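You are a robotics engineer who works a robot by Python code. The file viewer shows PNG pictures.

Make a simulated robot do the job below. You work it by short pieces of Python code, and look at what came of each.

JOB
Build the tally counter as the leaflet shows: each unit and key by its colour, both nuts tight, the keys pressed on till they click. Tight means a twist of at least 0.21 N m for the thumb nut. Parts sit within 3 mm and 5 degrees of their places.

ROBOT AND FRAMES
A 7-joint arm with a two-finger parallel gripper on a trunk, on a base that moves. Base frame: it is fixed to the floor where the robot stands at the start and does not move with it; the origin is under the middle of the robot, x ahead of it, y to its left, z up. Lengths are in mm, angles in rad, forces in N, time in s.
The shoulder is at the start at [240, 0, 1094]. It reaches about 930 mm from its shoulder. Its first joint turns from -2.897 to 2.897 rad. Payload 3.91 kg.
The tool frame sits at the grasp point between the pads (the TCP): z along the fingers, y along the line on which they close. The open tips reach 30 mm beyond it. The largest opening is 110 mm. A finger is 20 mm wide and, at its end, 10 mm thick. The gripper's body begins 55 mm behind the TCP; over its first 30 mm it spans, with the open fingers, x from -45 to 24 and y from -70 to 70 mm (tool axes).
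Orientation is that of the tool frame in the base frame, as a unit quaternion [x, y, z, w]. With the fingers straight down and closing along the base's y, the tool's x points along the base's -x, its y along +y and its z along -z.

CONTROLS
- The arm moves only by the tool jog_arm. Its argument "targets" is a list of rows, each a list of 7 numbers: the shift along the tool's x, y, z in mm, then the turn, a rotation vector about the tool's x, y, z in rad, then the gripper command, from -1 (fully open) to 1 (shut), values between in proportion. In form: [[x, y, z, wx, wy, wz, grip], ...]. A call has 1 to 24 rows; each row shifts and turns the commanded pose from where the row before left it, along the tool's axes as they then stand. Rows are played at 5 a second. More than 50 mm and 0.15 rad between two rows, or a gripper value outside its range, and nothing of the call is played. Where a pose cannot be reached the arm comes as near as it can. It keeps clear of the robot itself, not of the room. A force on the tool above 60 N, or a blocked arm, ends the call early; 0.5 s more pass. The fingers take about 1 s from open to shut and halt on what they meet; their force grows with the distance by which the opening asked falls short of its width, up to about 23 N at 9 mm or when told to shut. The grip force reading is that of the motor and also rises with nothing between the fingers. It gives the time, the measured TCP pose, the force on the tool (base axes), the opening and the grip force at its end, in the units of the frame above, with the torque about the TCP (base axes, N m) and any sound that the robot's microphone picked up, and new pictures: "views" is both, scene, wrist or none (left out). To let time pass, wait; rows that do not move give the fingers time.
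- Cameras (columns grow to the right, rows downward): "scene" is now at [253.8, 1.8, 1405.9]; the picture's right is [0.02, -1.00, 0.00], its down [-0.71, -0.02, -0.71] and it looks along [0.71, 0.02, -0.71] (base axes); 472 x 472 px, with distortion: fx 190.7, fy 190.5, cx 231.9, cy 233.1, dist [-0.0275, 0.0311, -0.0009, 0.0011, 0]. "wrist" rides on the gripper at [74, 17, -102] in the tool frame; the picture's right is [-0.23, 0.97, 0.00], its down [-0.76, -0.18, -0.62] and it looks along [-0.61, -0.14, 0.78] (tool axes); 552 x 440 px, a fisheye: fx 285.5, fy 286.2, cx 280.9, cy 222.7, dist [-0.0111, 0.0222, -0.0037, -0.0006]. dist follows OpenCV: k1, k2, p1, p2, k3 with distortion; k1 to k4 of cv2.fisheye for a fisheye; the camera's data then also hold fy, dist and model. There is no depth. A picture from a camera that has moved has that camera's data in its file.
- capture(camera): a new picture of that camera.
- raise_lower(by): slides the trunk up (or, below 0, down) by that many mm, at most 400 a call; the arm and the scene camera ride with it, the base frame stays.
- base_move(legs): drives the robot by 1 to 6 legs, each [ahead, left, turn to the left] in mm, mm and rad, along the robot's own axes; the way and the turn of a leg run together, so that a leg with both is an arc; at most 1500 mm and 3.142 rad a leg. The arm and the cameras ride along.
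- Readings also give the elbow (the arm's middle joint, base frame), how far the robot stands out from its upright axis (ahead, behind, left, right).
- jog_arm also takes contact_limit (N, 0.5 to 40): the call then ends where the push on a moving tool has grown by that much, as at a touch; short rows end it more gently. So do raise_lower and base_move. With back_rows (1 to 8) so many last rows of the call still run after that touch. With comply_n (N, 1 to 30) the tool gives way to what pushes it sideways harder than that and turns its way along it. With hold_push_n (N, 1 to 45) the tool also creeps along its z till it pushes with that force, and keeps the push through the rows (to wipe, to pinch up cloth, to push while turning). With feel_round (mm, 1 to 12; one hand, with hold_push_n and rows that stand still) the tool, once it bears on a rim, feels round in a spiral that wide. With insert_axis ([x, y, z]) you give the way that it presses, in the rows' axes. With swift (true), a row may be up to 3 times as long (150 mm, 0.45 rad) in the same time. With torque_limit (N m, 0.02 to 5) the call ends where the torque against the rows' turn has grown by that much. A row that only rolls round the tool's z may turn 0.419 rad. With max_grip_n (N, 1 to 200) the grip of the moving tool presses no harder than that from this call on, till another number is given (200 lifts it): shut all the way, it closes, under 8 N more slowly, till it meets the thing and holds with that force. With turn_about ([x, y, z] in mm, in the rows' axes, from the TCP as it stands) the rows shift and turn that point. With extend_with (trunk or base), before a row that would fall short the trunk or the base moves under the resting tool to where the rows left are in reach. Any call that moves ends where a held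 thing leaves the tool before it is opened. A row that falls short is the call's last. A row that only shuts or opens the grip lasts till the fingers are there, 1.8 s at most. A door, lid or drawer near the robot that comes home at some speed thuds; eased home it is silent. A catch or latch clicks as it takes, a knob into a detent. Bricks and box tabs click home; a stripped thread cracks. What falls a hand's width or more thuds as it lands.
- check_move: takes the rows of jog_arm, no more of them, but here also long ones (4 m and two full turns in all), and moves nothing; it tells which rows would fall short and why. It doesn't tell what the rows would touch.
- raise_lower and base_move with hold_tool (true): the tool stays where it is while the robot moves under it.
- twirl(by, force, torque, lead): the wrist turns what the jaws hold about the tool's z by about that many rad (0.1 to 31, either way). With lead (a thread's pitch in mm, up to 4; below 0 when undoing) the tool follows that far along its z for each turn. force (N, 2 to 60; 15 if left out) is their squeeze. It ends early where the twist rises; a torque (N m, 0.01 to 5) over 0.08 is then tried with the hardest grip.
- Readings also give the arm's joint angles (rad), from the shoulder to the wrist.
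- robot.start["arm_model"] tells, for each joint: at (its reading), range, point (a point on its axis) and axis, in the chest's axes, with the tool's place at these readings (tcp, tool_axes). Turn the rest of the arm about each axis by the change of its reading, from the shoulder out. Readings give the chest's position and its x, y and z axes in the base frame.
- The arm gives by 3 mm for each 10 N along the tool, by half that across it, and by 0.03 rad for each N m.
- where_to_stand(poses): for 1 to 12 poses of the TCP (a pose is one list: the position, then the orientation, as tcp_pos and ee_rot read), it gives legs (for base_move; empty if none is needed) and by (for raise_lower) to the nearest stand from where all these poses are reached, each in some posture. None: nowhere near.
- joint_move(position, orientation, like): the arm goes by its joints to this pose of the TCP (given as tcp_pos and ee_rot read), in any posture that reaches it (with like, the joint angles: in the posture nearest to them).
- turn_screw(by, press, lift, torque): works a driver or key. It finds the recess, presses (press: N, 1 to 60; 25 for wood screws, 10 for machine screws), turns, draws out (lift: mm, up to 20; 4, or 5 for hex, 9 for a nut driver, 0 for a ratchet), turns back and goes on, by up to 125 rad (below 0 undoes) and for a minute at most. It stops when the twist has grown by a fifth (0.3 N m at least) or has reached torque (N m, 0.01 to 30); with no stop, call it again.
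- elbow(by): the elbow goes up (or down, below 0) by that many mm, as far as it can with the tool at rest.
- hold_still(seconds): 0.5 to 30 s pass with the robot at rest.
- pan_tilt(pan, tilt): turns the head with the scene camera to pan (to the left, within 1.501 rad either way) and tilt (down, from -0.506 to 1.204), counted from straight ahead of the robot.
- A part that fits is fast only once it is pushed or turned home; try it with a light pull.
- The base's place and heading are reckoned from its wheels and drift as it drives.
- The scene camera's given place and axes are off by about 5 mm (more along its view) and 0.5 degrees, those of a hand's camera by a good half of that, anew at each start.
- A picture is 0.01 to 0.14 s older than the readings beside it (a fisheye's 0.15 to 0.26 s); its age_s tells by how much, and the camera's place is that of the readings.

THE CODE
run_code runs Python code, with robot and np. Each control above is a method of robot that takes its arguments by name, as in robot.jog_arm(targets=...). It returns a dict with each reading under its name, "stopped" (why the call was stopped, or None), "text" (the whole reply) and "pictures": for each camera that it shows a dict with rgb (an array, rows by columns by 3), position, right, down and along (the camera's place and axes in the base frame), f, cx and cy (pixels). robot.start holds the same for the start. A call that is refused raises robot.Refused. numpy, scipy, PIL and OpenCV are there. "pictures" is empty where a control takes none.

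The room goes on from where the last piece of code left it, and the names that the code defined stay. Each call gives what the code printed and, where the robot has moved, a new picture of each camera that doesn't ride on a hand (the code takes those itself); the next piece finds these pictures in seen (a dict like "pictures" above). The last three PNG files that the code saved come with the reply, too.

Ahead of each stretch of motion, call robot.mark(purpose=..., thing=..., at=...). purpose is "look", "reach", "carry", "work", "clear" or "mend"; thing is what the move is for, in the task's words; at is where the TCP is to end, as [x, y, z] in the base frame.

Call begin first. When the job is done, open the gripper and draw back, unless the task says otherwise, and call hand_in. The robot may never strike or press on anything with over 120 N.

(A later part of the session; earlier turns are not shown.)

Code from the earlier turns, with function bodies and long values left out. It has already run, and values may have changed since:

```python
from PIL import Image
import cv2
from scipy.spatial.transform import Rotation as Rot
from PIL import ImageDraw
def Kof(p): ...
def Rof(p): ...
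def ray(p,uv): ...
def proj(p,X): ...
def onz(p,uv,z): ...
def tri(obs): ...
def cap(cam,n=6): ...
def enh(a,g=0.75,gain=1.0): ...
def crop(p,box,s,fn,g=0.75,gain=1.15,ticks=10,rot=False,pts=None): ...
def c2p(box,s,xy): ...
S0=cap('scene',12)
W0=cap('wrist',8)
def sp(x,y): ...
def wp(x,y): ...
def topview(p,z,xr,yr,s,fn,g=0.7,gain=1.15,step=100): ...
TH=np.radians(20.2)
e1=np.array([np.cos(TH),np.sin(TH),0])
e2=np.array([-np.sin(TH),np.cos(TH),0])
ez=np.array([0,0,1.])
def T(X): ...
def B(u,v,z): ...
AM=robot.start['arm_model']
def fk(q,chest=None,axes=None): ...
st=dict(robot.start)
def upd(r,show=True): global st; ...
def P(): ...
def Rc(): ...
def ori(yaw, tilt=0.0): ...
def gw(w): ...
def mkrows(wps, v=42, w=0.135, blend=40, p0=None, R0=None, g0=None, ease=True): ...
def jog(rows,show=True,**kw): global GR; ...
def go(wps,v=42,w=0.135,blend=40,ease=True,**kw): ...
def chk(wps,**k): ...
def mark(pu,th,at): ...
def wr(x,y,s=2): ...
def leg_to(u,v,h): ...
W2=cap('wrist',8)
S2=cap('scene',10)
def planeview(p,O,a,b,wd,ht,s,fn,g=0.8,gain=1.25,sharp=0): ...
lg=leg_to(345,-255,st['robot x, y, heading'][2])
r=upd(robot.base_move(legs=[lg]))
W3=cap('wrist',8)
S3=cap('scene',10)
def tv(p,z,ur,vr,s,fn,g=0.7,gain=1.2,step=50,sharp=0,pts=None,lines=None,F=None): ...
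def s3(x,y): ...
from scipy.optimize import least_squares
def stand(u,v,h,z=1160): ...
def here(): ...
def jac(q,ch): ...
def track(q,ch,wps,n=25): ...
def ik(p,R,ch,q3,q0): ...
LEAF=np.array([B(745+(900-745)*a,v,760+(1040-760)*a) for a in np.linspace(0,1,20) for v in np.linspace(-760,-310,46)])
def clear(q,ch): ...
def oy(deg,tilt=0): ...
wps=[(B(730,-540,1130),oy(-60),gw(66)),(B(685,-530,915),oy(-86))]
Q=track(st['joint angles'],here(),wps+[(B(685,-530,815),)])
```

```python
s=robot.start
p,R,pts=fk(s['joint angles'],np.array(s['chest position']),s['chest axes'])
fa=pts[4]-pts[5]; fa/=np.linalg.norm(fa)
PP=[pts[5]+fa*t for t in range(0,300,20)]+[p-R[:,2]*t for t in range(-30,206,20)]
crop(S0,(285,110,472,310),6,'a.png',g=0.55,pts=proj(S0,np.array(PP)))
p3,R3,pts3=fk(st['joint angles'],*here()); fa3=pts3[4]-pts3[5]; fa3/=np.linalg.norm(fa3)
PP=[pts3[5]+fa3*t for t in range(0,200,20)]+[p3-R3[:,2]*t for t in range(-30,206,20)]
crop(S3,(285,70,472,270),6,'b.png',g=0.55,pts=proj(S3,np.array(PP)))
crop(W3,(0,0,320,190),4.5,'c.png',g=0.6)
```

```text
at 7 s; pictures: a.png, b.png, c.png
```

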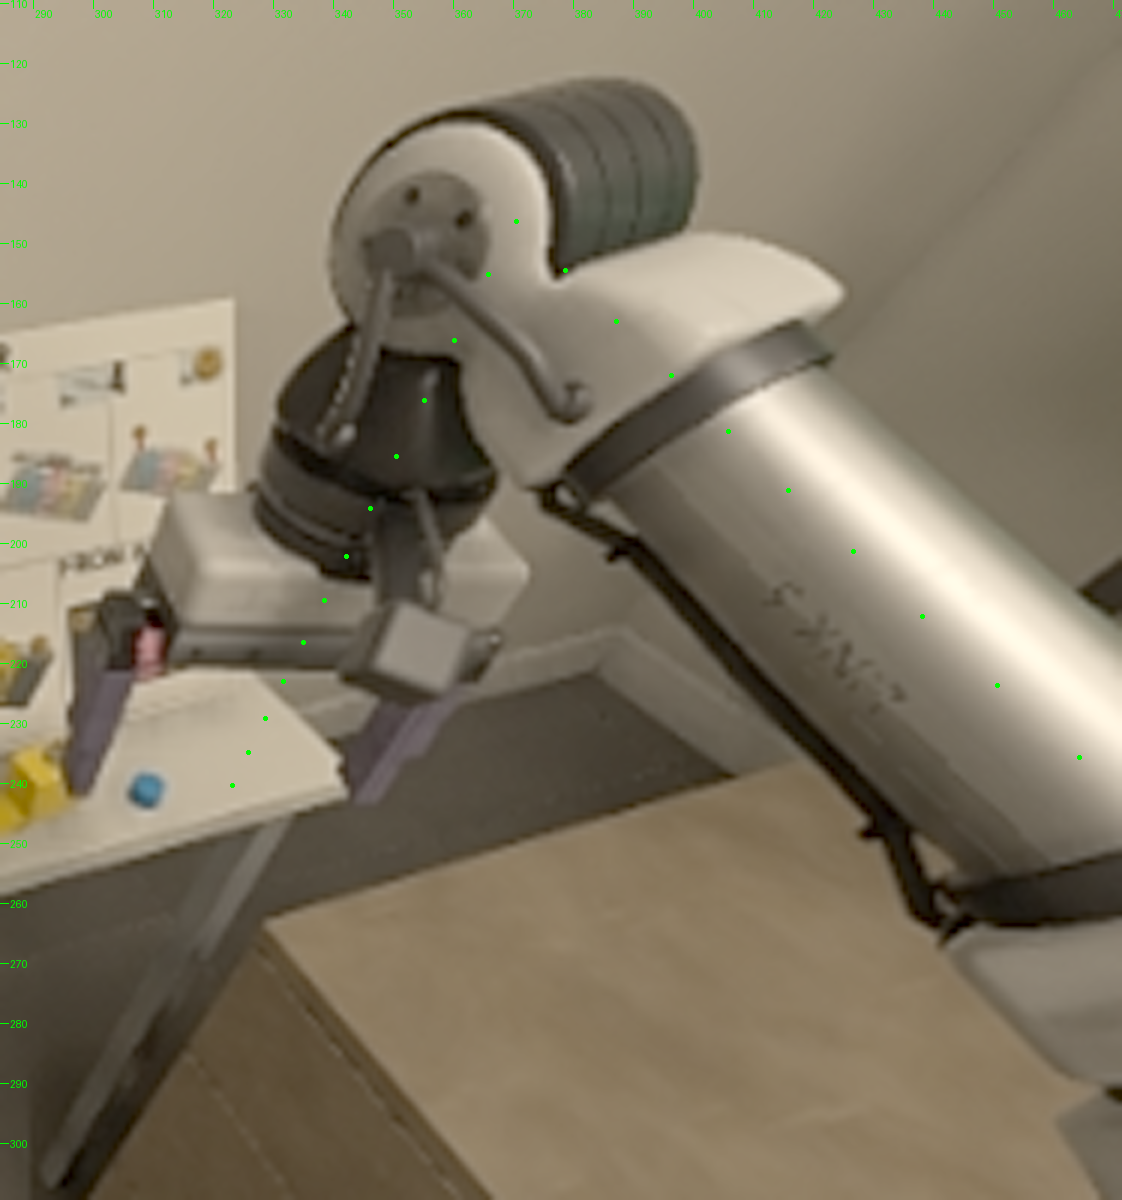

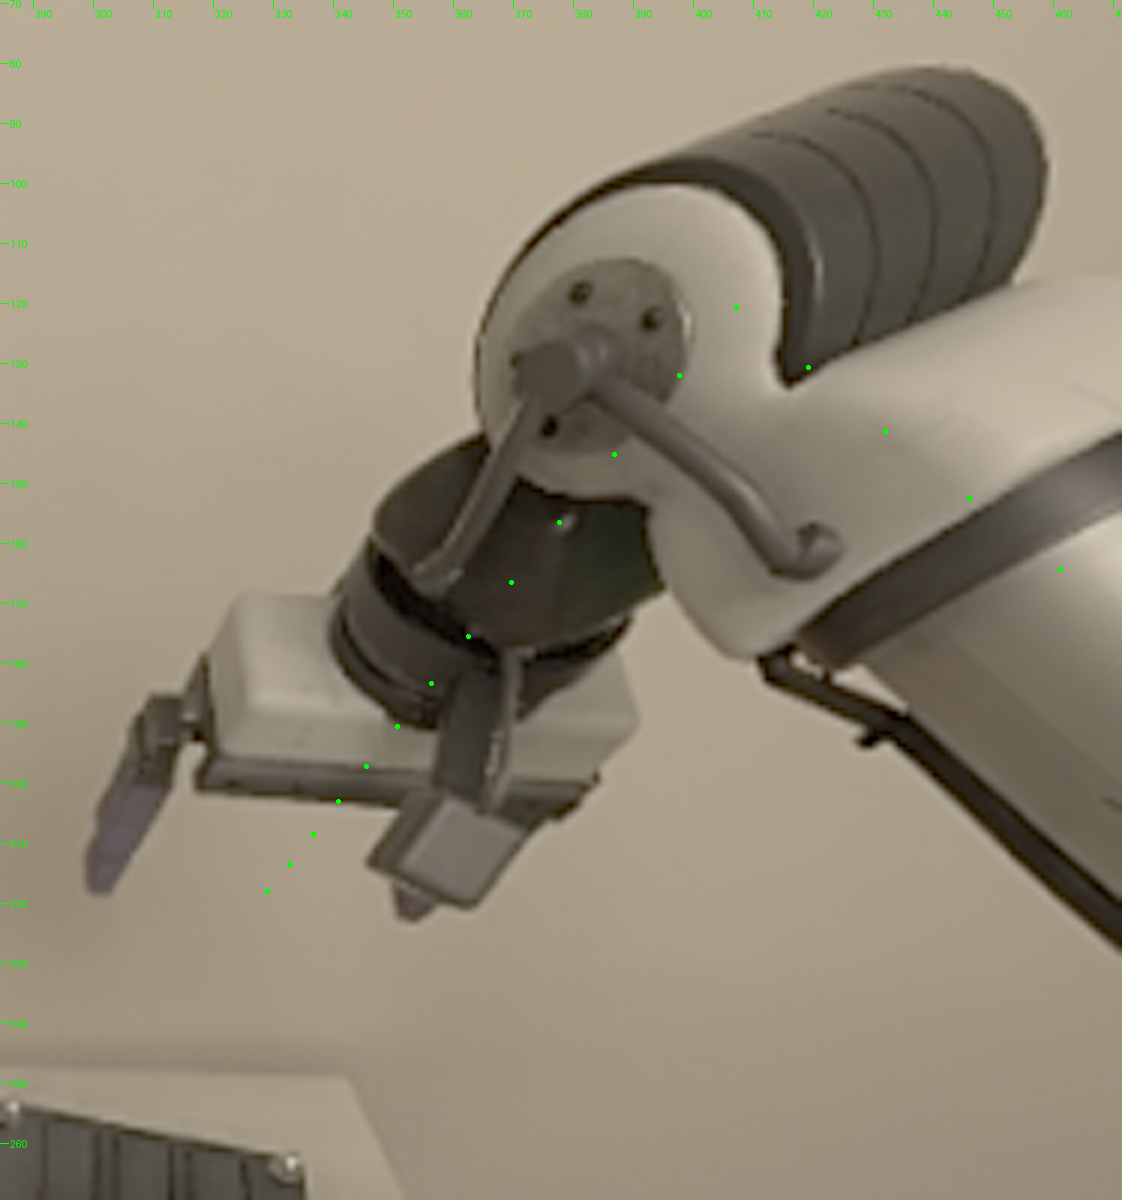

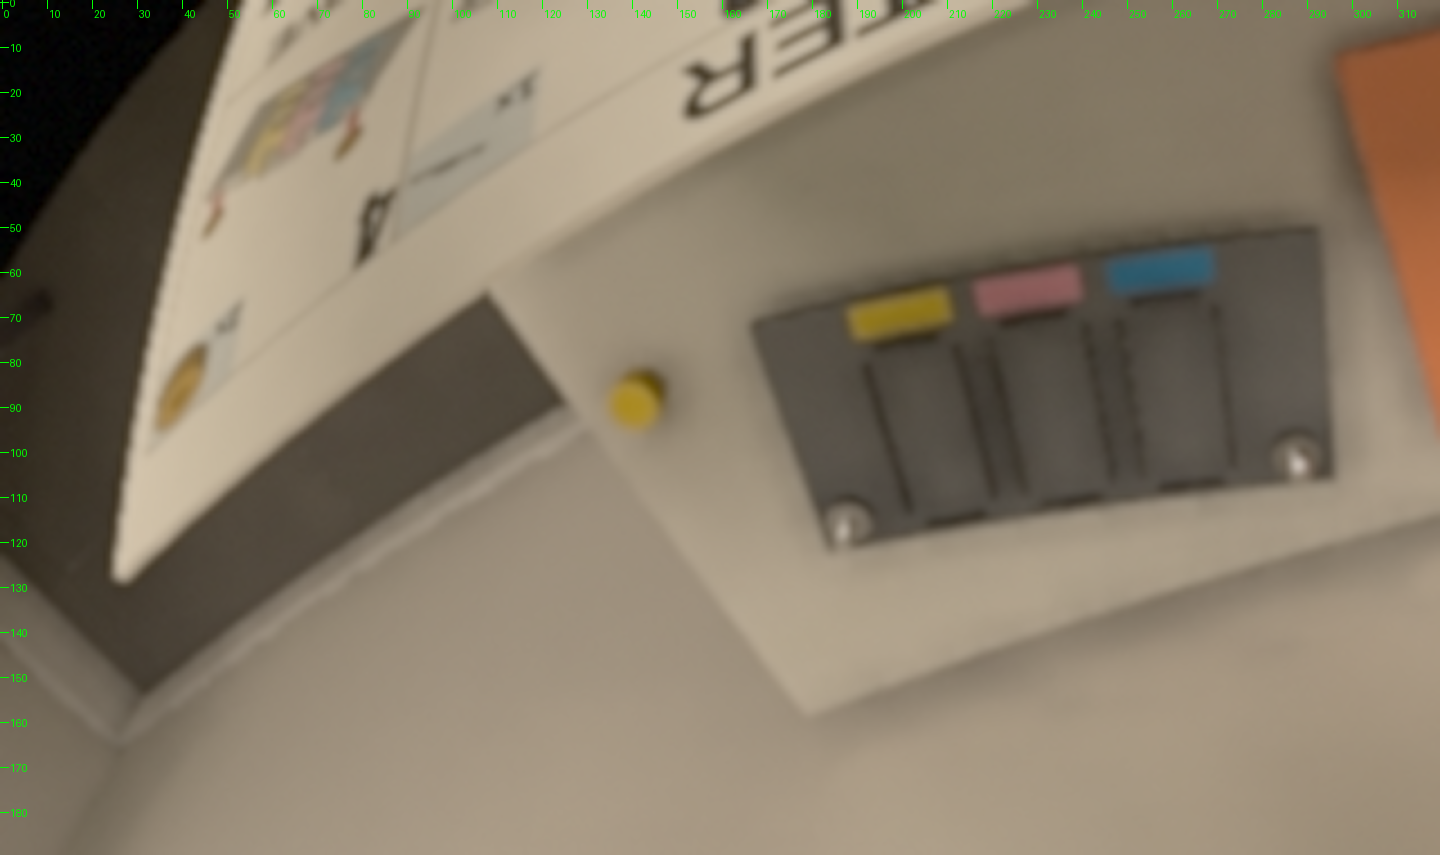

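```python
def linedist(pic,uv,a,d):
    r=ray(pic,uv); n=np.cross(r,d); n/=np.linalg.norm(n)
    t=np.linalg.lstsq(np.c_[r,-d],a-pic['position'],rcond=None)[0]
    return round((pic['position']-a)@n,1),round(t[1])
f=lambda x,y:c2p((285,110),6,(x,y))
for xy in [(605,490),(822,365),(960,880),(1120,625),(845,293),(520,487),(870,838),(615,558),(945,942)]: print('fore',xy,linedist(S0,f(*xy),pts[5],fa))
for xy in [(252,500),(497,480),(275,410)]: print('flange',xy,linedist(S0,f(*xy),p,-R[:,2]))
a6=np.cross(fa,R[:,2]);a6/=np.linalg.norm(a6)
for xy in [(520,92),(420,355)]: print('j6',linedist(S0,f(*xy),pts[5],a6))
print('j6 face',linedist(S0,f(425,243),pts[5],a6),linedist(S0,f(390,250),pts[5],a6))
# gripper body corners in the tool frame
def intool(pic,uv,p,R,ax,val):
    o=R.T@(pic['position']-p); d=R.T@ray(pic,uv); return o+d*(val-o[ax])/d[ax]
for xy in [(200,575),(530,572),(165,668),(340,672),(440,700),(470,630)]: print('body x=24',intool(S0,f(*xy),p,R,0,24))
print('far top',intool(S0,f(168,493),p,R,0,-45))
for xy in [(372,665),(440,692),(470,630),(400,603),(340,672),(410,705)]: print('cam',intool(S0,f(*xy),p,R,2,-125),intool(S0,f(*xy),p,R,2,-100))
for xy in [(160,372),(920,245),(945,160),(95,235)]: print('rail',intool(W3,wr(*xy),P(),Rc().as_matrix(),0,24))
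# wall foot lines
for n,pic,uvs in [('W3',W3,[c2p((0,0),4.5,a) for a in [(560,405),(350,545),(147,692)]]),('S0',S0,[f(590,672),f(340,735)])]:
    print(n,T(onz(pic,np.array(uvs),0)))
print('W3 table back',T(onz(W3,np.array([c2p((0,0),4.5,a) for a in [(808,714),(1100,610),(1435,513)]]),760)))
crop(S3,(100,270,180,330),12,'a.png',g=0.55);crop(S3,(392,285,472,345),12,'b.png',g=0.55)
```

```text
fore (605, 490) (np.float64(26.1), 76)
fore (822, 365) (np.float64(-20.2), 78)
fore (960, 880) (np.float64(29.2), 196)
fore (1120, 625) (np.float64(-19.6), 158)
fore (845, 293) (np.float64(-31.7), 67)
fore (520, 487) (np.float64(39.7), 63)
fore (870, 838) (np.float64(35.6), 181)
fore (615, 558) (np.float64(34.5), 93)
fore (945, 942) (np.float64(39.2), 207)
flange (252, 500) (np.float64(-36.1), 101)
flange (497, 480) (np.float64(29.1), 133)
flange (275, 410) (np.float64(-40.2), 136)
j6 (np.float64(-32.6), -3)
j6 (np.float64(27.4), -48)
j6 face (np.float64(-1.0), -37) (np.float64(-1.7), -51)
body x=24 [ 24.     61.585 -98.677]
body x=24 [  24.     -46.311 -101.402]
body x=24 [ 24.     61.05  -57.195]
body x=24 [ 24.     -2.13  -56.377]
body x=24 [ 24.   -43.93 -43.3 ]
body x=24 [ 24.    -38.805 -76.483]
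far top [-45.     49.553 -86.413]
cam [  99.499   45.647 -125.   ] [  70.507   23.471 -100.   ]
cam [ 110.115   32.029 -125.   ] [  82.418    8.192 -100.   ]
cam [  83.946   12.16  -125.   ] [  53.057  -14.101 -100.   ]
cam [  71.967   26.609 -125.   ] [  39.617    2.111 -100.   ]
cam [ 102.557   55.457 -125.   ] [  73.938   34.477 -100.   ]
cam [ 115.348   42.115 -125.   ] [  88.289   19.508 -100.   ]
rail [ 24.     51.531 -63.935]
rail [ 24.    -48.824 -67.538]
rail [ 24.    -46.622 -81.44 ]
rail [ 24.     50.4   -82.532]
W3 [[ 1204.842 -1297.249     0.   ]
 [ 1210.516 -1686.03      0.   ]
 [ 1201.175 -2219.485     0.   ]]
S0 [[ 1192.439 -2187.214     0.   ]
 [ 1207.79  -1633.836     0.   ]]
W3 table back [[1215.266 -784.704  760.   ]
 [1214.928 -610.41   760.   ]
 [1215.364 -437.916  760.   ]]
at 7 s; pictures: a.png, b.png
```

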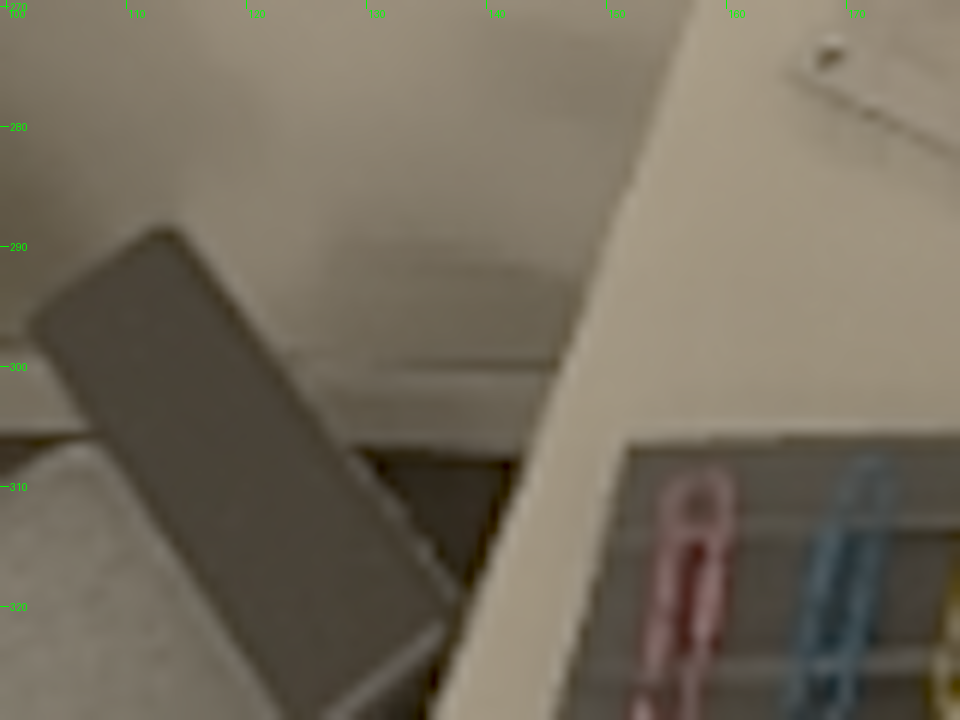

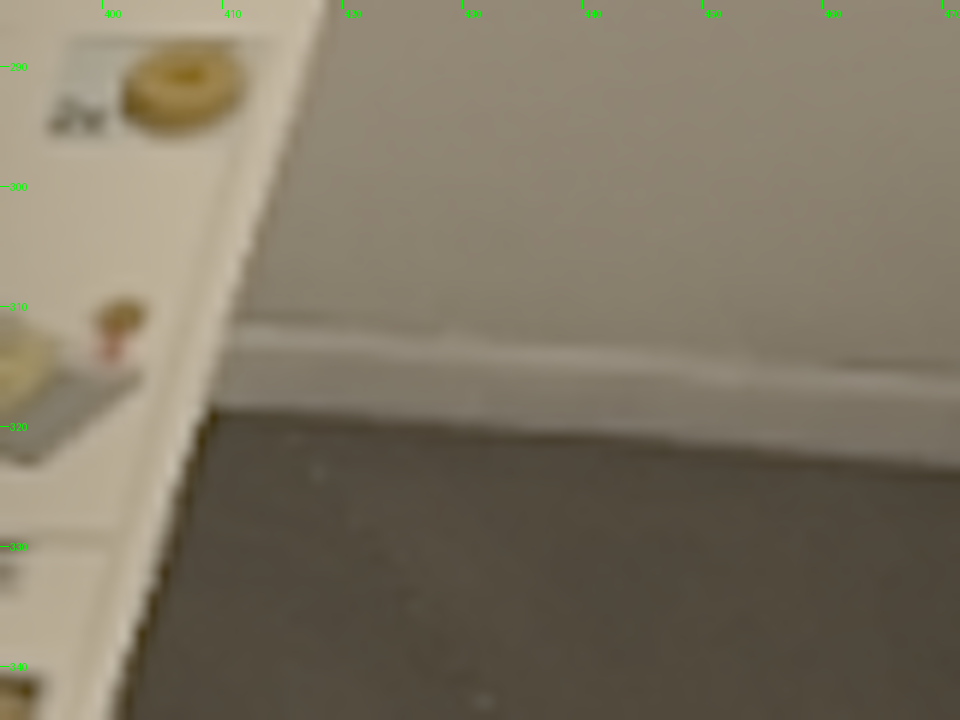

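```python
Q=track([1.543,1.663,-1.127,1.97,-1.297,1.937,-2.641],(np.array([139.6,-0.3,1159.7]),np.eye(3)),[([600,-225,1200],ori(-0.1,0.3))]); print('pinv',Q[-1])
ch=here()
for n,p,yw in [('ygrasp',B(685,-530,815),-86),('yhover',B(685,-530,915),-86),('yhigh',B(740,-560,1130),-86),('bkey',B(665,-595,792),-86)]:
    for q3 in (-1.2,-1.5,-1.8,-2.1,-2.4):
        q,c=ik(p,oy(yw),ch,q3,[2,1.8,q3,2.3,-1.2,1.2,-1.6]); print('  ',n,q,round(c,4),T(fk(q,*ch)[2][3]))
for wps in [[(B(800,-520,1150),oy(-60),gw(66))],[(B(780,-520,1150),oy(-60),gw(66))],[(B(790,-560,1130),oy(-60),gw(66)),(B(720,-560,960),oy(-86)),(B(685,-530,900),),(B(685,-530,815),)]]:
    Q=track(st['joint angles'],ch,wps,n=4); print(Q); chk(wps)
print(robot.where_to_stand(poses=[list(B(685,-530,815))+list(oy(-86).as_quat()),list(B(685,-530,915))+list(oy(-86).as_quat())]))
```

```text
pinv [ 1.601  1.672 -0.962  2.029 -1.361  1.812 -2.549]
   ygrasp [ 2.534 -0.224 -1.2    2.402 -3.423  2.299 -3.164] 0.0 [ 661.403 -239.628  805.581]
   ygrasp [ 2.813 -0.257 -1.46   2.349 -3.521  2.362 -3.243] 0.005 [ 681.584 -255.872  810.235]
   ygrasp [ 2.813  0.541 -1.808  2.396 -2.495  2.157 -2.208] 0.0001 [ 430.583 -343.258  846.409]
   ygrasp [ 2.34   1.682 -2.1    2.401 -1.903  1.138 -1.526] 0.0 [ 361.426 -533.607 1181.501]
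   ygrasp [ 2.013  2.074 -2.4    2.401 -1.821  0.657 -1.345] 0.0 [ 471.264 -559.512 1310.236]
   yhover [ 2.341  0.465 -1.2    2.489 -2.351  2.514 -2.127] 0.0 [ 491.982 -399.643  843.282]
   yhover [ 2.506  0.947 -1.5    2.489 -1.935  2.093 -1.769] 0.0 [ 373.698 -456.54   951.159]
   yhover [ 2.439  1.811 -1.8    2.489 -1.603  1.242 -1.603] 0.0 [ 343.571 -507.684 1237.176]
   yhover [ 2.213  2.318 -2.1    2.489 -1.386  0.7   -1.652] 0.0 [ 448.516 -492.588 1391.073]
   yhover [ 1.944  2.538 -2.4    2.489 -1.16   0.432 -1.805] 0.0 [ 529.    -471.353 1440.991]
   yhigh [ 2.328  1.909 -1.2    2.211 -1.08   1.647 -1.665] 0.0 [ 383.248 -520.146 1290.842]
   yhigh [ 2.691  3.001 -1.5    2.21  -0.173  0.951 -2.577] 0.0 [ 559.647 -304.686 1516.237]
   yhigh [ 2.476  3.17  -1.8    2.211  0.034  0.938 -2.785] 0.0 [ 610.276 -277.212 1519.551]
   yhigh [ 2.167  3.154 -2.1    2.211  0.013  0.937 -2.764] 0.0 [ 605.029 -279.752 1519.661]
   yhigh [ 1.864  3.15  -2.4    2.211  0.007  0.937 -2.758] 0.0 [ 603.473 -280.516 1519.674]
   bkey [ 3.34  -1.336 -1.2    2.206 -4.3    1.425 -4.111] 0.0 [ 922.024 -349.247 1063.248]
   bkey [ 3.125 -0.538 -1.5    2.206 -3.765  2.072 -3.6  ] 0.0 [ 770.632 -282.223  849.132]
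   bkey [ 2.636  0.981 -1.8    2.206 -2.176  1.75  -2.047] 0.0 [ 347.749 -427.075  952.497]
   bkey [ 2.371  1.638 -2.1    2.206 -1.848  1.11  -1.749] 0.0 [ 352.424 -526.967 1165.749]
   bkey [ 2.084  1.988 -2.4    2.206 -1.69   0.672 -1.637] 0.0 [ 444.094 -560.886 1281.323]
[[ 1.767  1.788 -1.035  2.087 -1.238  1.721 -2.374]
 [ 1.861  1.797 -1.051  2.13  -1.19   1.75  -2.183]
 [ 1.959  1.803 -1.074  2.162 -1.143  1.775 -2.009]
 [ 2.06   1.807 -1.105  2.184 -1.099  1.795 -1.85 ]]
10 rows: every row is in reach
[[ 1.779  1.784 -1.028  2.098 -1.233  1.724 -2.375]
 [ 1.888  1.788 -1.037  2.15  -1.181  1.756 -2.187]
 [ 2.001  1.79  -1.053  2.191 -1.131  1.785 -2.019]
 [ 2.118  1.789 -1.079  2.218 -1.088  1.81  -1.87 ]]
10 rows: every row is in reach
[[ 1.783  1.773 -1.045  2.083 -1.253  1.721 -2.401]
 [ 1.891  1.767 -1.074  2.118 -1.225  1.751 -2.239]
 [ 1.996  1.761 -1.114  2.136 -1.203  1.778 -2.093]
 [ 2.098  1.755 -1.164  2.137 -1.188  1.803 -1.963]
 [ 2.167  1.705 -1.241  2.22  -1.261  1.747 -1.868]
 [ 2.233  1.655 -1.332  2.288 -1.349  1.694 -1.779]
 [ 2.297  1.607 -1.435  2.339 -1.45   1.644 -1.696]
 [ 2.359  1.559 -1.548  2.372 -1.563  1.595 -1.618]
 [ 2.391  1.542 -1.591  2.404 -1.605  1.579 -1.618]
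 [ 2.424  1.526 -1.637  2.433 -1.65   1.563 -1.621]
 [ 2.457  1.511 -1.686  2.459 -1.698  1.545 -1.624]
 [ 2.491  1.497 -1.739  2.482 -1.749  1.527 -1.63 ]
 [ 2.49   1.474 -1.804  2.468 -1.814  1.504 -1.633]
 [ 2.488  1.45  -1.866  2.45  -1.876  1.479 -1.637]
 [ 2.485  1.426 -1.925  2.428 -1.935  1.455 -1.641]
 [ 2.482  1.402 -1.981  2.401 -1.991  1.429 -1.646]]
17 rows: would fall short: row 9, 10, 11, 12, 13, 14, 15, 16, 17 (row 9: the arm would meet the robot's body; short by 19.0 mm and 0.052 rad; another posture of the arm reaches the last pose; with extend_with the robot looks for a place from which the rows are in reach)
{'stopped': None, 'text': 'legs: []\nby: 0.0', 'legs': [], 'by': 0.0, 'pictures': {}}
at 7 s; pictures: scene
```

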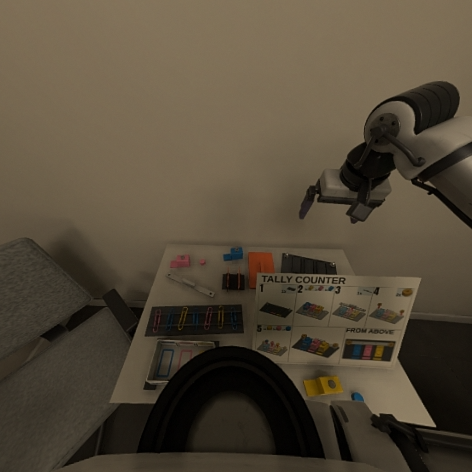

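```python
def swivel(q):
    p,R,pts=fk(q); a=pts[5]-pts[1]; a/=np.linalg.norm(a); ua=pts[2]-pts[1]; ua-=a*(ua@a); up=ez-a*a[2]; up/=np.linalg.norm(up); rt=np.cross(a,up)
    return np.degrees(np.arctan2(ua@rt,ua@up))
def iks(p,R,ch,sw,q0):
    def f(q):
        pc,Rm,_=fk(q,*ch); return np.r_[(pc-p)/100,(R*Rot.from_matrix(Rm).inv()).as_rotvec(),np.radians(swivel(q)-sw)]
    s=least_squares(f,q0); return s.x
def jpath(q1,ch=None,n=8):
    ch=ch or here(); q0=np.array(st['joint angles'])
    for a in np.linspace(0,1,n+1):
        q=q0+(q1-q0)*a; p,R,pts=fk(q,*ch); print(q,'tcp',T(p).round(),'tilt',round(np.degrees(np.arccos(-R[2,2]))),'elb',T(pts[3]).round(),clear(q,ch),round(swivel(q)))
print(swivel(robot.start['joint angles']),swivel(st['joint angles']))
ph=B(1085,-17,895)
q1=iks(ph,oy(7),here(),45,[0.1,1.9,-2.3,1.5,-1,0.9,-2.2]); jpath(q1)
Q=track(q1,here(),[(B(1100,-15,815),)],n=2)
for q in Q: print(q,swivel(q),clear(q,here()))
```

```text
99.92847133778724 96.37578942320646
[ 1.674  1.777 -1.025  2.032 -1.283  1.689 -2.581] tcp [ 948. -472. 1201.] tilt 17 elb [ 585. -602. 1251.] [337. 379. 331. 168.] 96
[ 1.485  1.806 -1.178  1.977 -1.252  1.597 -2.528] tcp [1002. -412. 1160.] tilt 13 elb [ 653. -594. 1257.] [333. 329. 288. 157.] 91
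[ 1.296  1.836 -1.331  1.923 -1.222  1.505 -2.474] tcp [1041. -346. 1117.] tilt 11 elb [ 717. -574. 1262.] [304. 288. 257. 160.] 85
[ 1.107  1.865 -1.485  1.868 -1.191  1.414 -2.421] tcp [1066. -280. 1073.] tilt 10 elb [ 775. -542. 1267.] [273. 259. 237. 172.] 79
[ 0.918  1.895 -1.638  1.813 -1.161  1.322 -2.368] tcp [1079. -216. 1030.] tilt 9 elb [ 825. -500. 1272.] [255. 244. 227. 201.] 73
[ 0.73   1.924 -1.791  1.758 -1.13   1.23  -2.315] tcp [1085. -158.  989.] tilt 8 elb [ 866. -450. 1277.] [245. 239. 221. 237.] 67
[ 0.541  1.954 -1.944  1.704 -1.099  1.138 -2.261] tcp [1085. -106.  951.] tilt 6 elb [ 896. -395. 1282.] [241. 242. 220. 274.] 60
[ 0.352  1.983 -2.097  1.649 -1.069  1.046 -2.208] tcp [1085.  -60.  919.] tilt 4 elb [ 915. -336. 1288.] [240. 248. 230. 310.] 53
code14:12: RuntimeWarning: invalid value encountered in arccos
  q=q0+(q1-q0)*a; p,R,pts=fk(q,*ch); print(q,'tcp',T(p).round(),'tilt',round(np.degrees(np.arccos(-R[2,2]))),'elb',T(pts[3]).round(),clear(q,ch),round(swivel(q)))
Traceback (most recent call last):
  File "code14", line 15, in <module>
    q1=iks(ph,oy(7),here(),45,[0.1,1.9,-2.3,1.5,-1,0.9,-2.2]); jpath(q1)
                                                               ~~~~~^^^^
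  File "code14", line 12, in jpath
    q=q0+(q1-q0)*a; p,R,pts=fk(q,*ch); print(q,'tcp',T(p).round(),'tilt',round(np.degrees(np.arccos(-R[2,2]))),'elb',T(pts[3]).round(),clear(q,ch),round(swivel(q)))
                                                                         ~~~~~^^^^^^^^^^^^^^^^^^^^^^^^^^^^^^^^
ValueError: cannot convert float NaN to integer
at 7 s; pictures: none, as the robot has not moved
```

```python
def jpath(q1,ch=None,n=8):
    ch=ch or here(); q0=np.array(st['joint angles'])
    for a in np.linspace(0,1,n+1):
        q=q0+(q1-q0)*a; p,R,pts=fk(q,*ch); print(q,'tcp',T(p).round(),'tilt',round(np.degrees(np.arccos(min(1,-R[2,2])))),'elb',T(pts[3]).round(),clear(q,ch),round(swivel(q)))
def yaw(R=None):
    R=(R or Rc()).as_matrix(); f=-R[:,0]; return np.degrees(np.arctan2(f@e2,f@e1))
def stat():
    q=st['joint angles']; print('uvz',T(P()),'yaw',round(yaw(),2),'zaxis',T(Rc().as_matrix()[:,2]),'swivel',round(swivel(q)),'clear',clear(q,here()),'fkdiff',T(fk(q,*here())[0]-P()),'chest',T(st['chest position']))
PIC={}
def wcap(name,n=8):
    p=cap('wrist',n); p['tcp']=P(); p['R']=Rc(); p['width']=st['gripper_width']; PIC[name]=p; return p
W3['tcp']=P();W3['R']=Rc();PIC['W3']=W3
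mark('reach','pink unit',B(1100,-15,815))
r=upd(robot.joint_move(position=[float(x) for x in ph],orientation=[float(x) for x in oy(7).as_quat()],like=[float(x) for x in q1])); print(r['text']); stat()
W4=wcap('W4'); S4=cap('scene',8)
crop(W4,(0,0,552,440),2,'a.png',rot=True)
crop(W4,(200,50,380,200),7,'b.png')
crop(S4,(120,170,360,350),5,'c.png',ticks=20)
```

```text
t 10.2 uvz [1085.438  -17.155  897.   ] F [-0.5, -0.6, 0.0] M [0.04, 0.02, -0.01] w 110.2 gf 0.1 stop None q [0.188, 1.984, -2.204, 1.595, -1.079, 0.983, -2.135] elb [ 926.881 -284.765 1283.   ] {}
time_s: 10.2
tcp_pos: [1024.6, 358.7, 897.0]
ee_rot: [-0.234, 0.972, 0.002, -0.001]
wrist_force: [-0.5, -0.6, 0.0]
wrist_torque: [0.04, 0.02, -0.01]
gripper_width: 110.2
grasp_force: 0.1
joint angles: [0.188, 1.984, -2.204, 1.595, -1.079, 0.983, -2.135]
elbow: [968.2, 52.8, 1283.0]
trunk travel left (down, up): [-674.0, 8.0]
robot x, y, heading: [416.2, -119.6, 0.363]
stands out: [790.0, 340.0, 340.0, 340.0]
chest position: [543.7, -68.5, 1159.7]
chest axes: [[0.9351, 0.3544, 0.0], [-0.3544, 0.9351, -0.0001], [0.0, 0.0001, 1.0]]
head pan, tilt: [0.021, 0.785]
uvz [1085.438  -17.155  897.   ] yaw 6.87 zaxis [-0.002  0.004 -1.   ] swivel 48 clear [238. 248. 244. 347.] fkdiff [-2.038  2.045 -1.722] chest [ 486.606 -252.025 1159.7  ]
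at 10 s; pictures: scene, a.png, b.png, c.png
```

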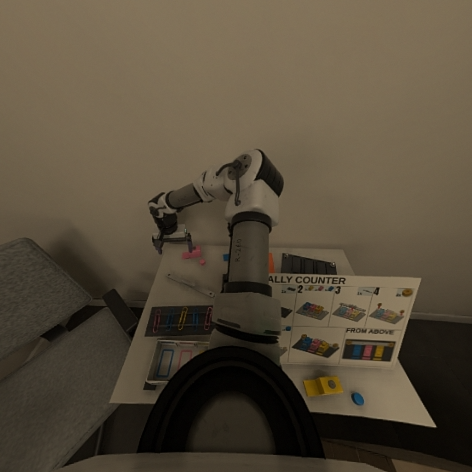

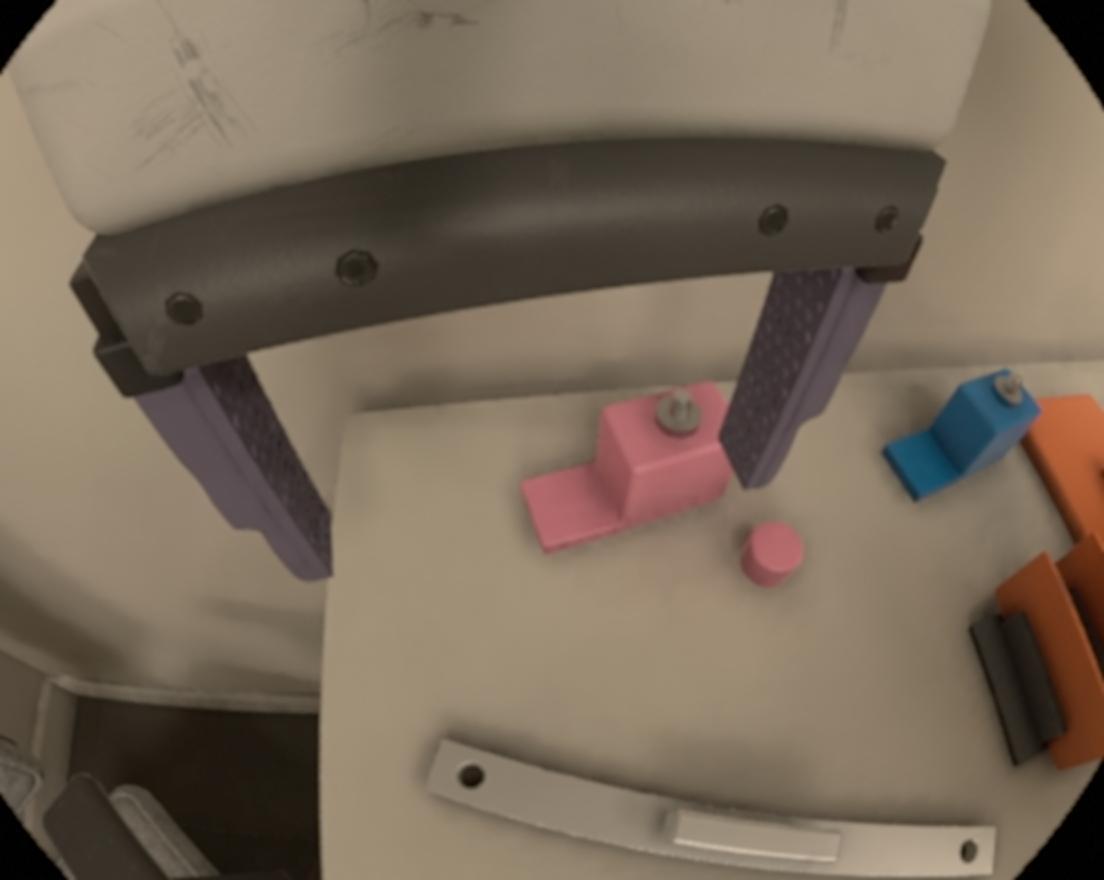

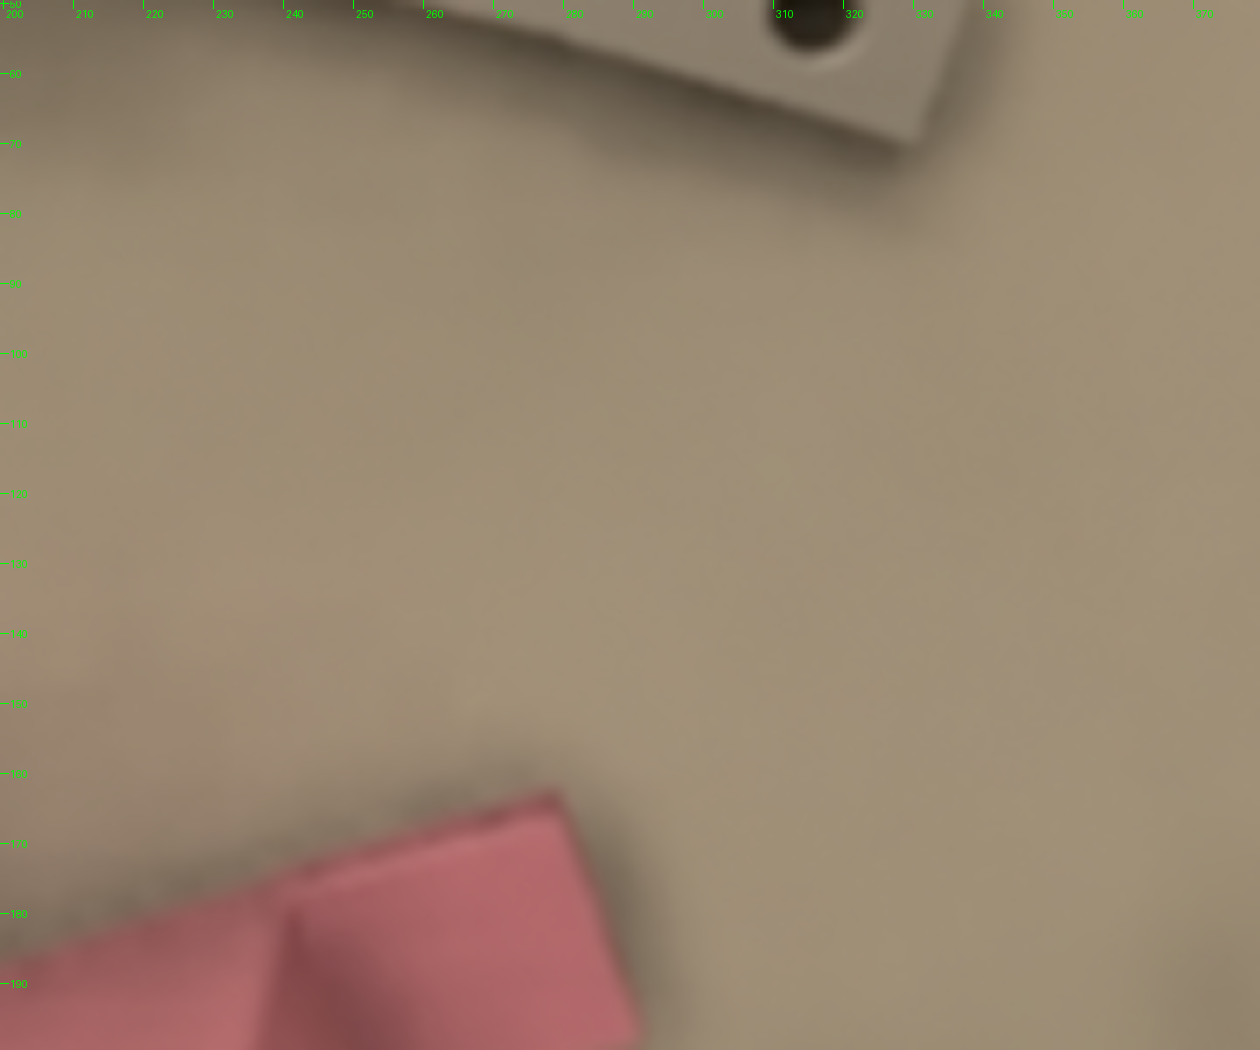

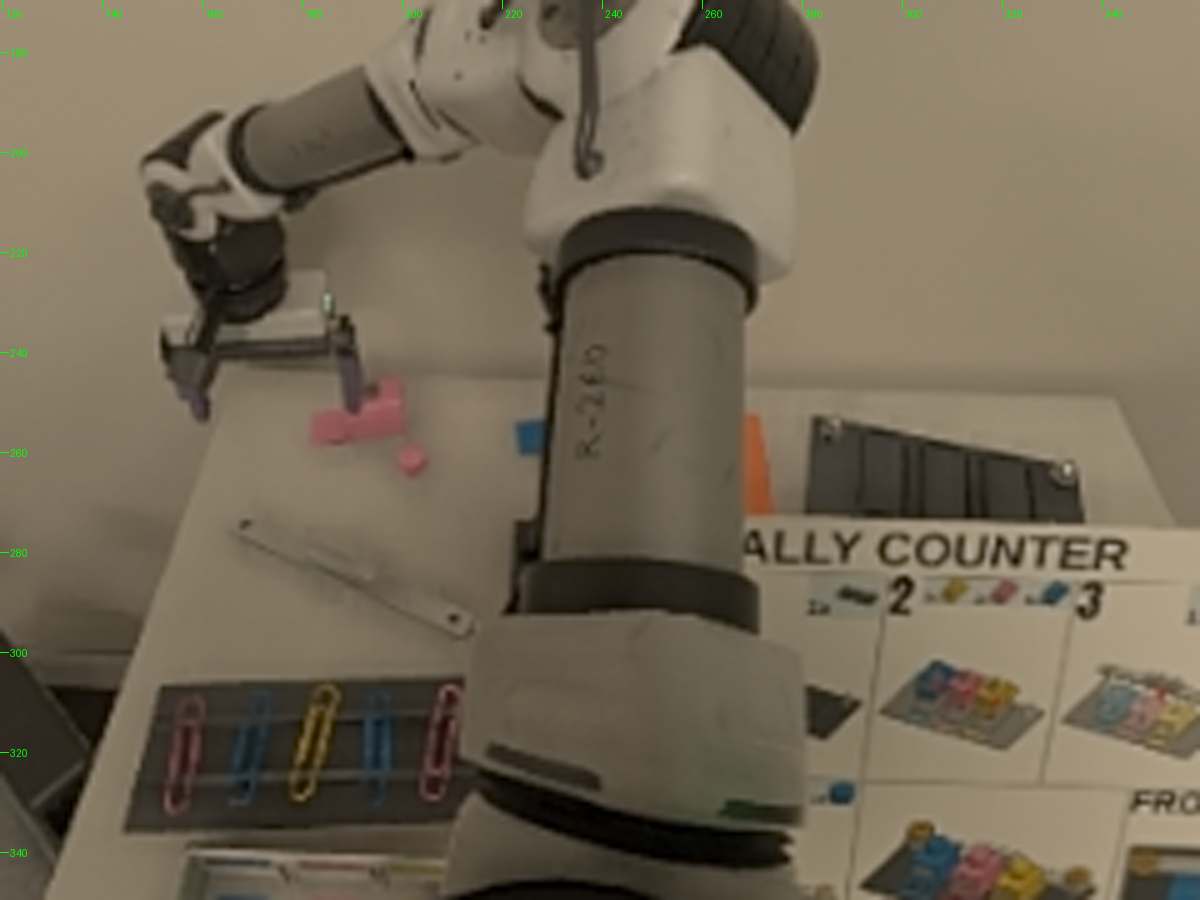

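```python
a=tv(S3,760,(930,1280),(-300,120),1.6,None); b=tv(S4,760,(930,1280),(-300,120),1.6,None)
def hcat(ims,fn):
    W=sum(i.width for i in ims);H=max(i.height for i in ims);o=Image.new('RGB',(W,H));x=0
    for i in ims:o.paste(i,(x,0));x+=i.width
    o.save(fn)
hcat([a,b],'a.png')
crop(W4,(130,130,310,265),7,'b.png')
tv(W4,760,(930,1280),(-340,120),3,'c.png')
```

```text
at 10 s; pictures: a.png, b.png, c.png
```

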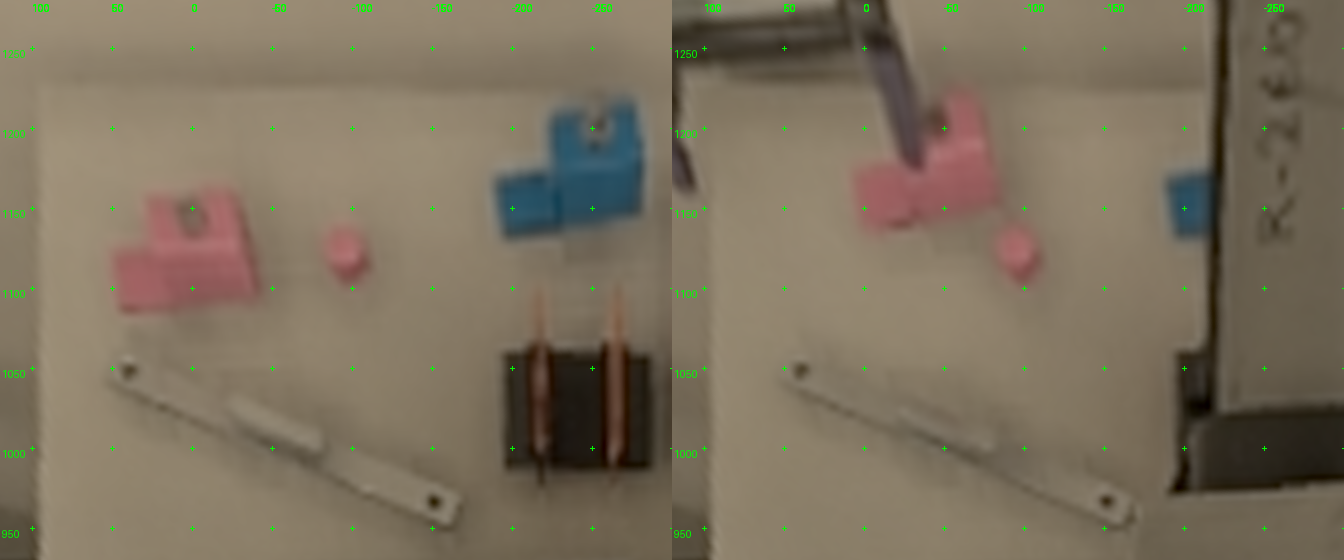

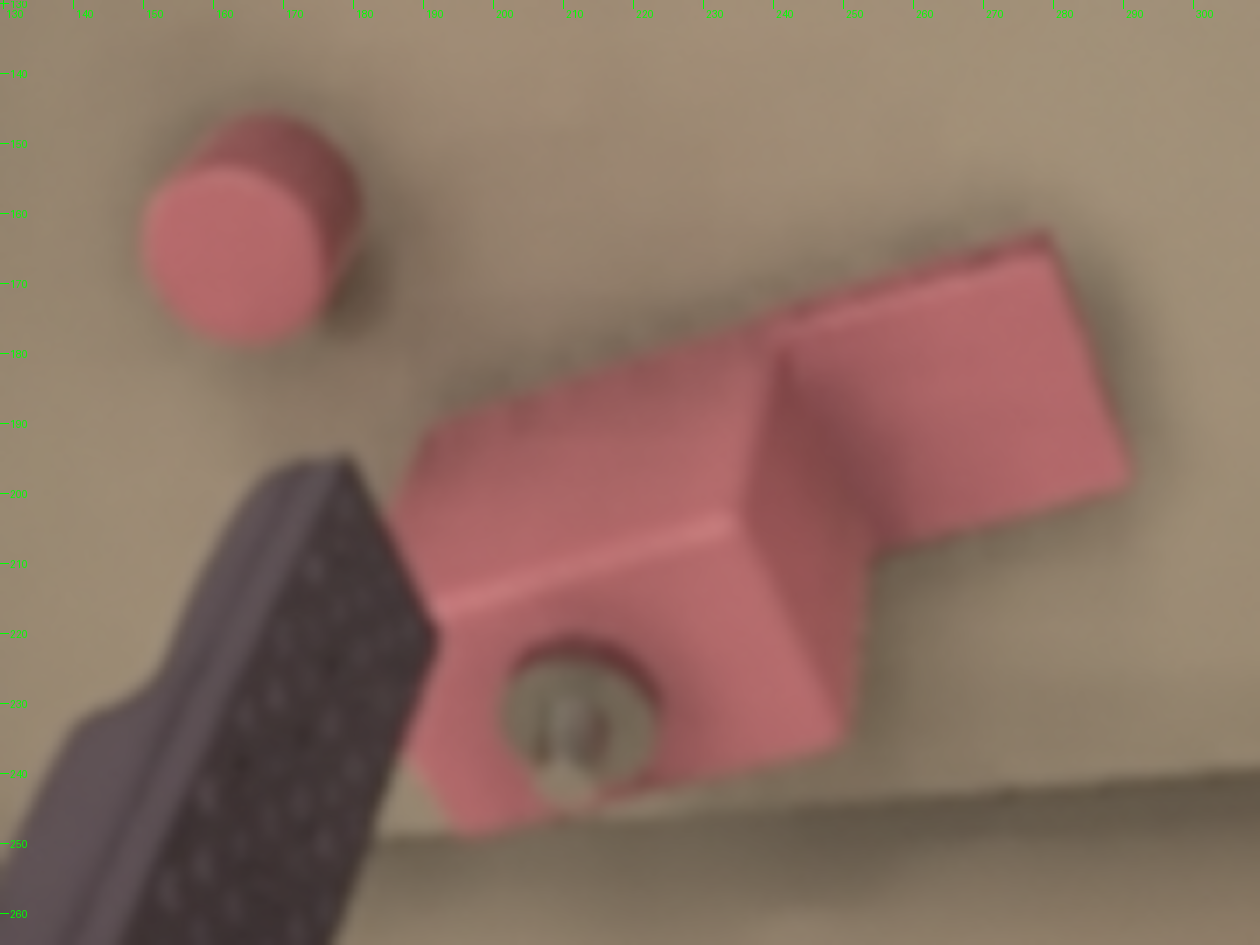

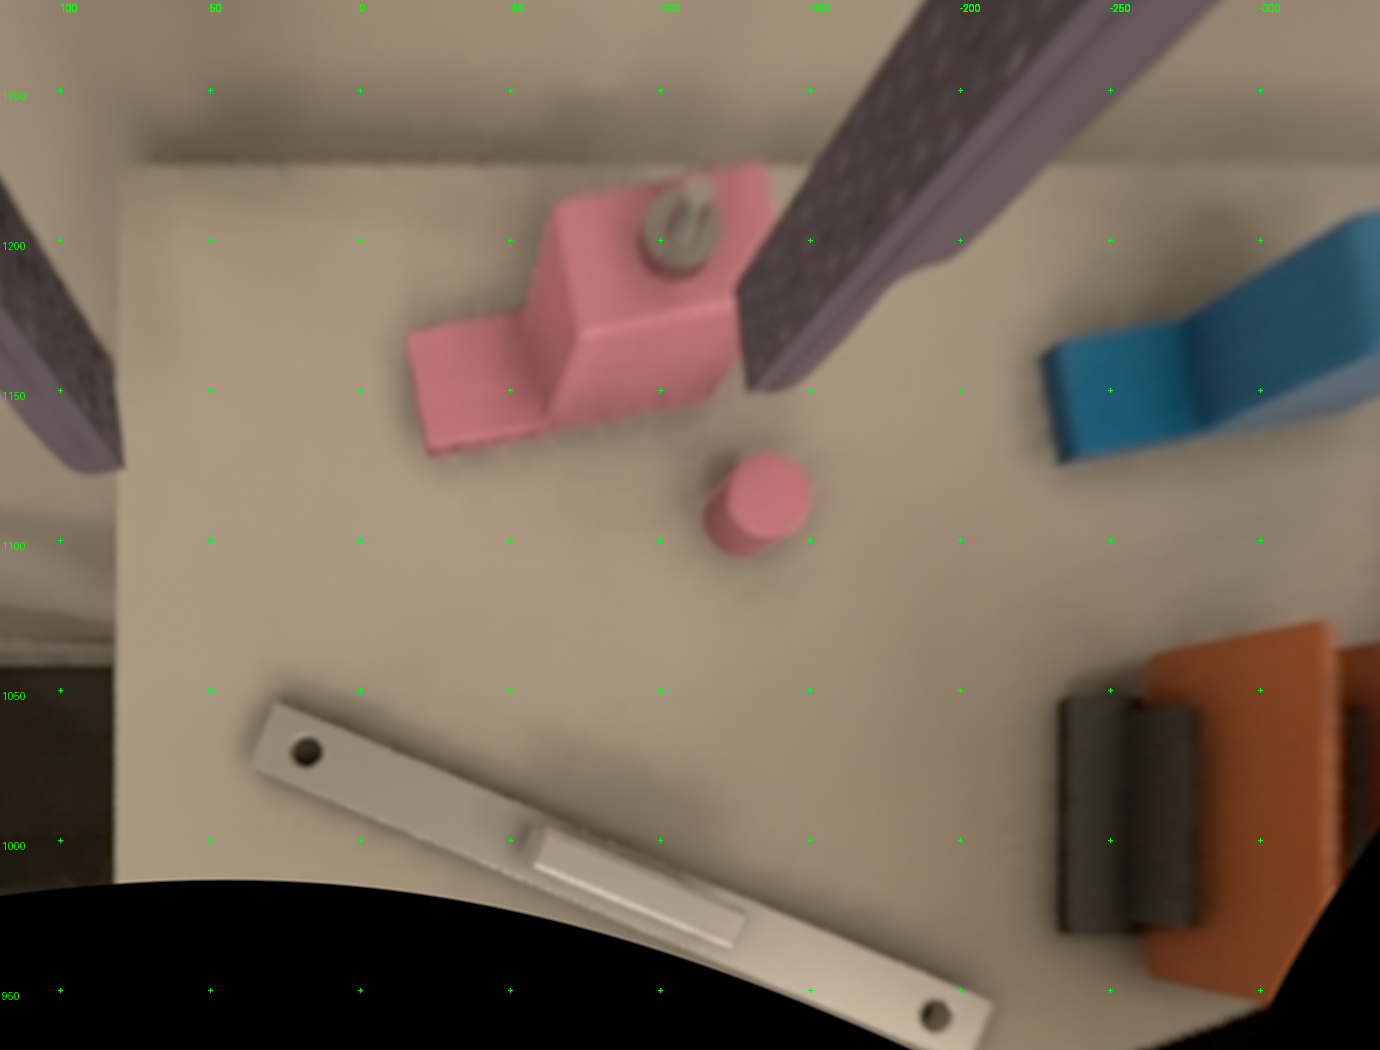

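```python
def tiles(items,fn,h=10,s=14,cols=5,g=0.7):
    ims=[]
    for name,p,uv in items:
        u,v=uv; n=2*h*s
        xs=(np.arange(n)+.5)/s-h
        X,Y=np.meshgrid(u+xs,v+xs)
        a=cv2.remap(np.asarray(p['rgb'],np.float32),X.astype(np.float32),Y.astype(np.float32),cv2.INTER_CUBIC)
        lo,hi=np.percentile(a,0.2),np.percentile(a,99.9); a=np.clip((a-lo*0.8)/(hi-lo*0.8),0,1)*240
        im=Image.fromarray(a.astype(np.uint8)); d=ImageDraw.Draw(im); c=n/2
        for dx,dy in[(1,0),(-1,0),(0,1),(0,-1)]: d.line([c+4*dx,c+4*dy,c+12*dx,c+12*dy],fill=(0,255,0))
        d.text((3,3),f'{name} {u:.1f},{v:.1f}',fill=(0,255,255)); d.rectangle([0,0,n-1,n-1],outline=(0,0,0)); ims.append(im)
    n=ims[0].width; rows=-(-len(ims)//cols); o=Image.new('RGB',(n*min(cols,len(ims)),n*rows))
    for i,im in enumerate(ims): o.paste(im,(n*(i%cols),n*(i//cols)))
    o.save(fn)
def w4(x,y): return proj(W4,B(1280-y/3,120-x/3,760))
it=[('holeL',W4,w4(306,752)),('holeR',W4,w4(935,1016)),('pkey',W4,w4(770,495)),('tBL',W4,w4(119,163)),('btab',W4,w4(1060,464)),
('holeL',W3,wr(75,858)),('hold',W4,w4(1060,702)),('pkey',W3,wr(174,789)),('tBL',W3,wr(65,722)),('btab',W3,wr(259,769)),
('holeL',S3,s3(196,219)),('holeR',S3,s3(363,295)),('pkey',S3,s3(330,164)),('tBL',S3,s3(188,97)),('btab',S3,s3(414,162)),
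('tipR1',W2,wr(746,489)),('tipR2',W2,wr(719,438)),('tipL1',W4,wr(333,576)),('tipL2',W4,wr(331,514)),('bstem',W4,wr(1013,381))]
tiles(it,'a.png')
for n,p,uv in it[15:19]: print(n,intool(W4,uv,W4['tcp'],W4['R'].as_matrix(),2,30))
print(W4['R'].inv().apply(W4['position']-W4['tcp']),W3['R'].inv().apply(W3['position']-W3['tcp']))
print(W4['R'].as_matrix().T@Rof(W4),W3['R'].as_matrix().T@Rof(W3))
print(Rot.from_quat(robot.start['ee_rot']).inv().apply(W0['position']-robot.start['tcp_pos']))
```

```text
tipR1 [  4.906 -58.769  30.   ]
tipR2 [-14.216 -58.374  30.   ]
tipL1 [ 5.392 57.421 30.   ]
tipL2 [-13.864  57.271  30.   ]
[  73.698   17.732 -101.849] [  72.493   18.191 -102.457]
[[-0.229 -0.762 -0.605]
 [ 0.973 -0.18  -0.143]
 [ 0.    -0.622  0.783]] [[-0.226 -0.761 -0.608]
 [ 0.974 -0.176 -0.142]
 [ 0.001 -0.624  0.782]]
[  72.731   15.147 -103.731]
at 10 s; pictures: a.png
```

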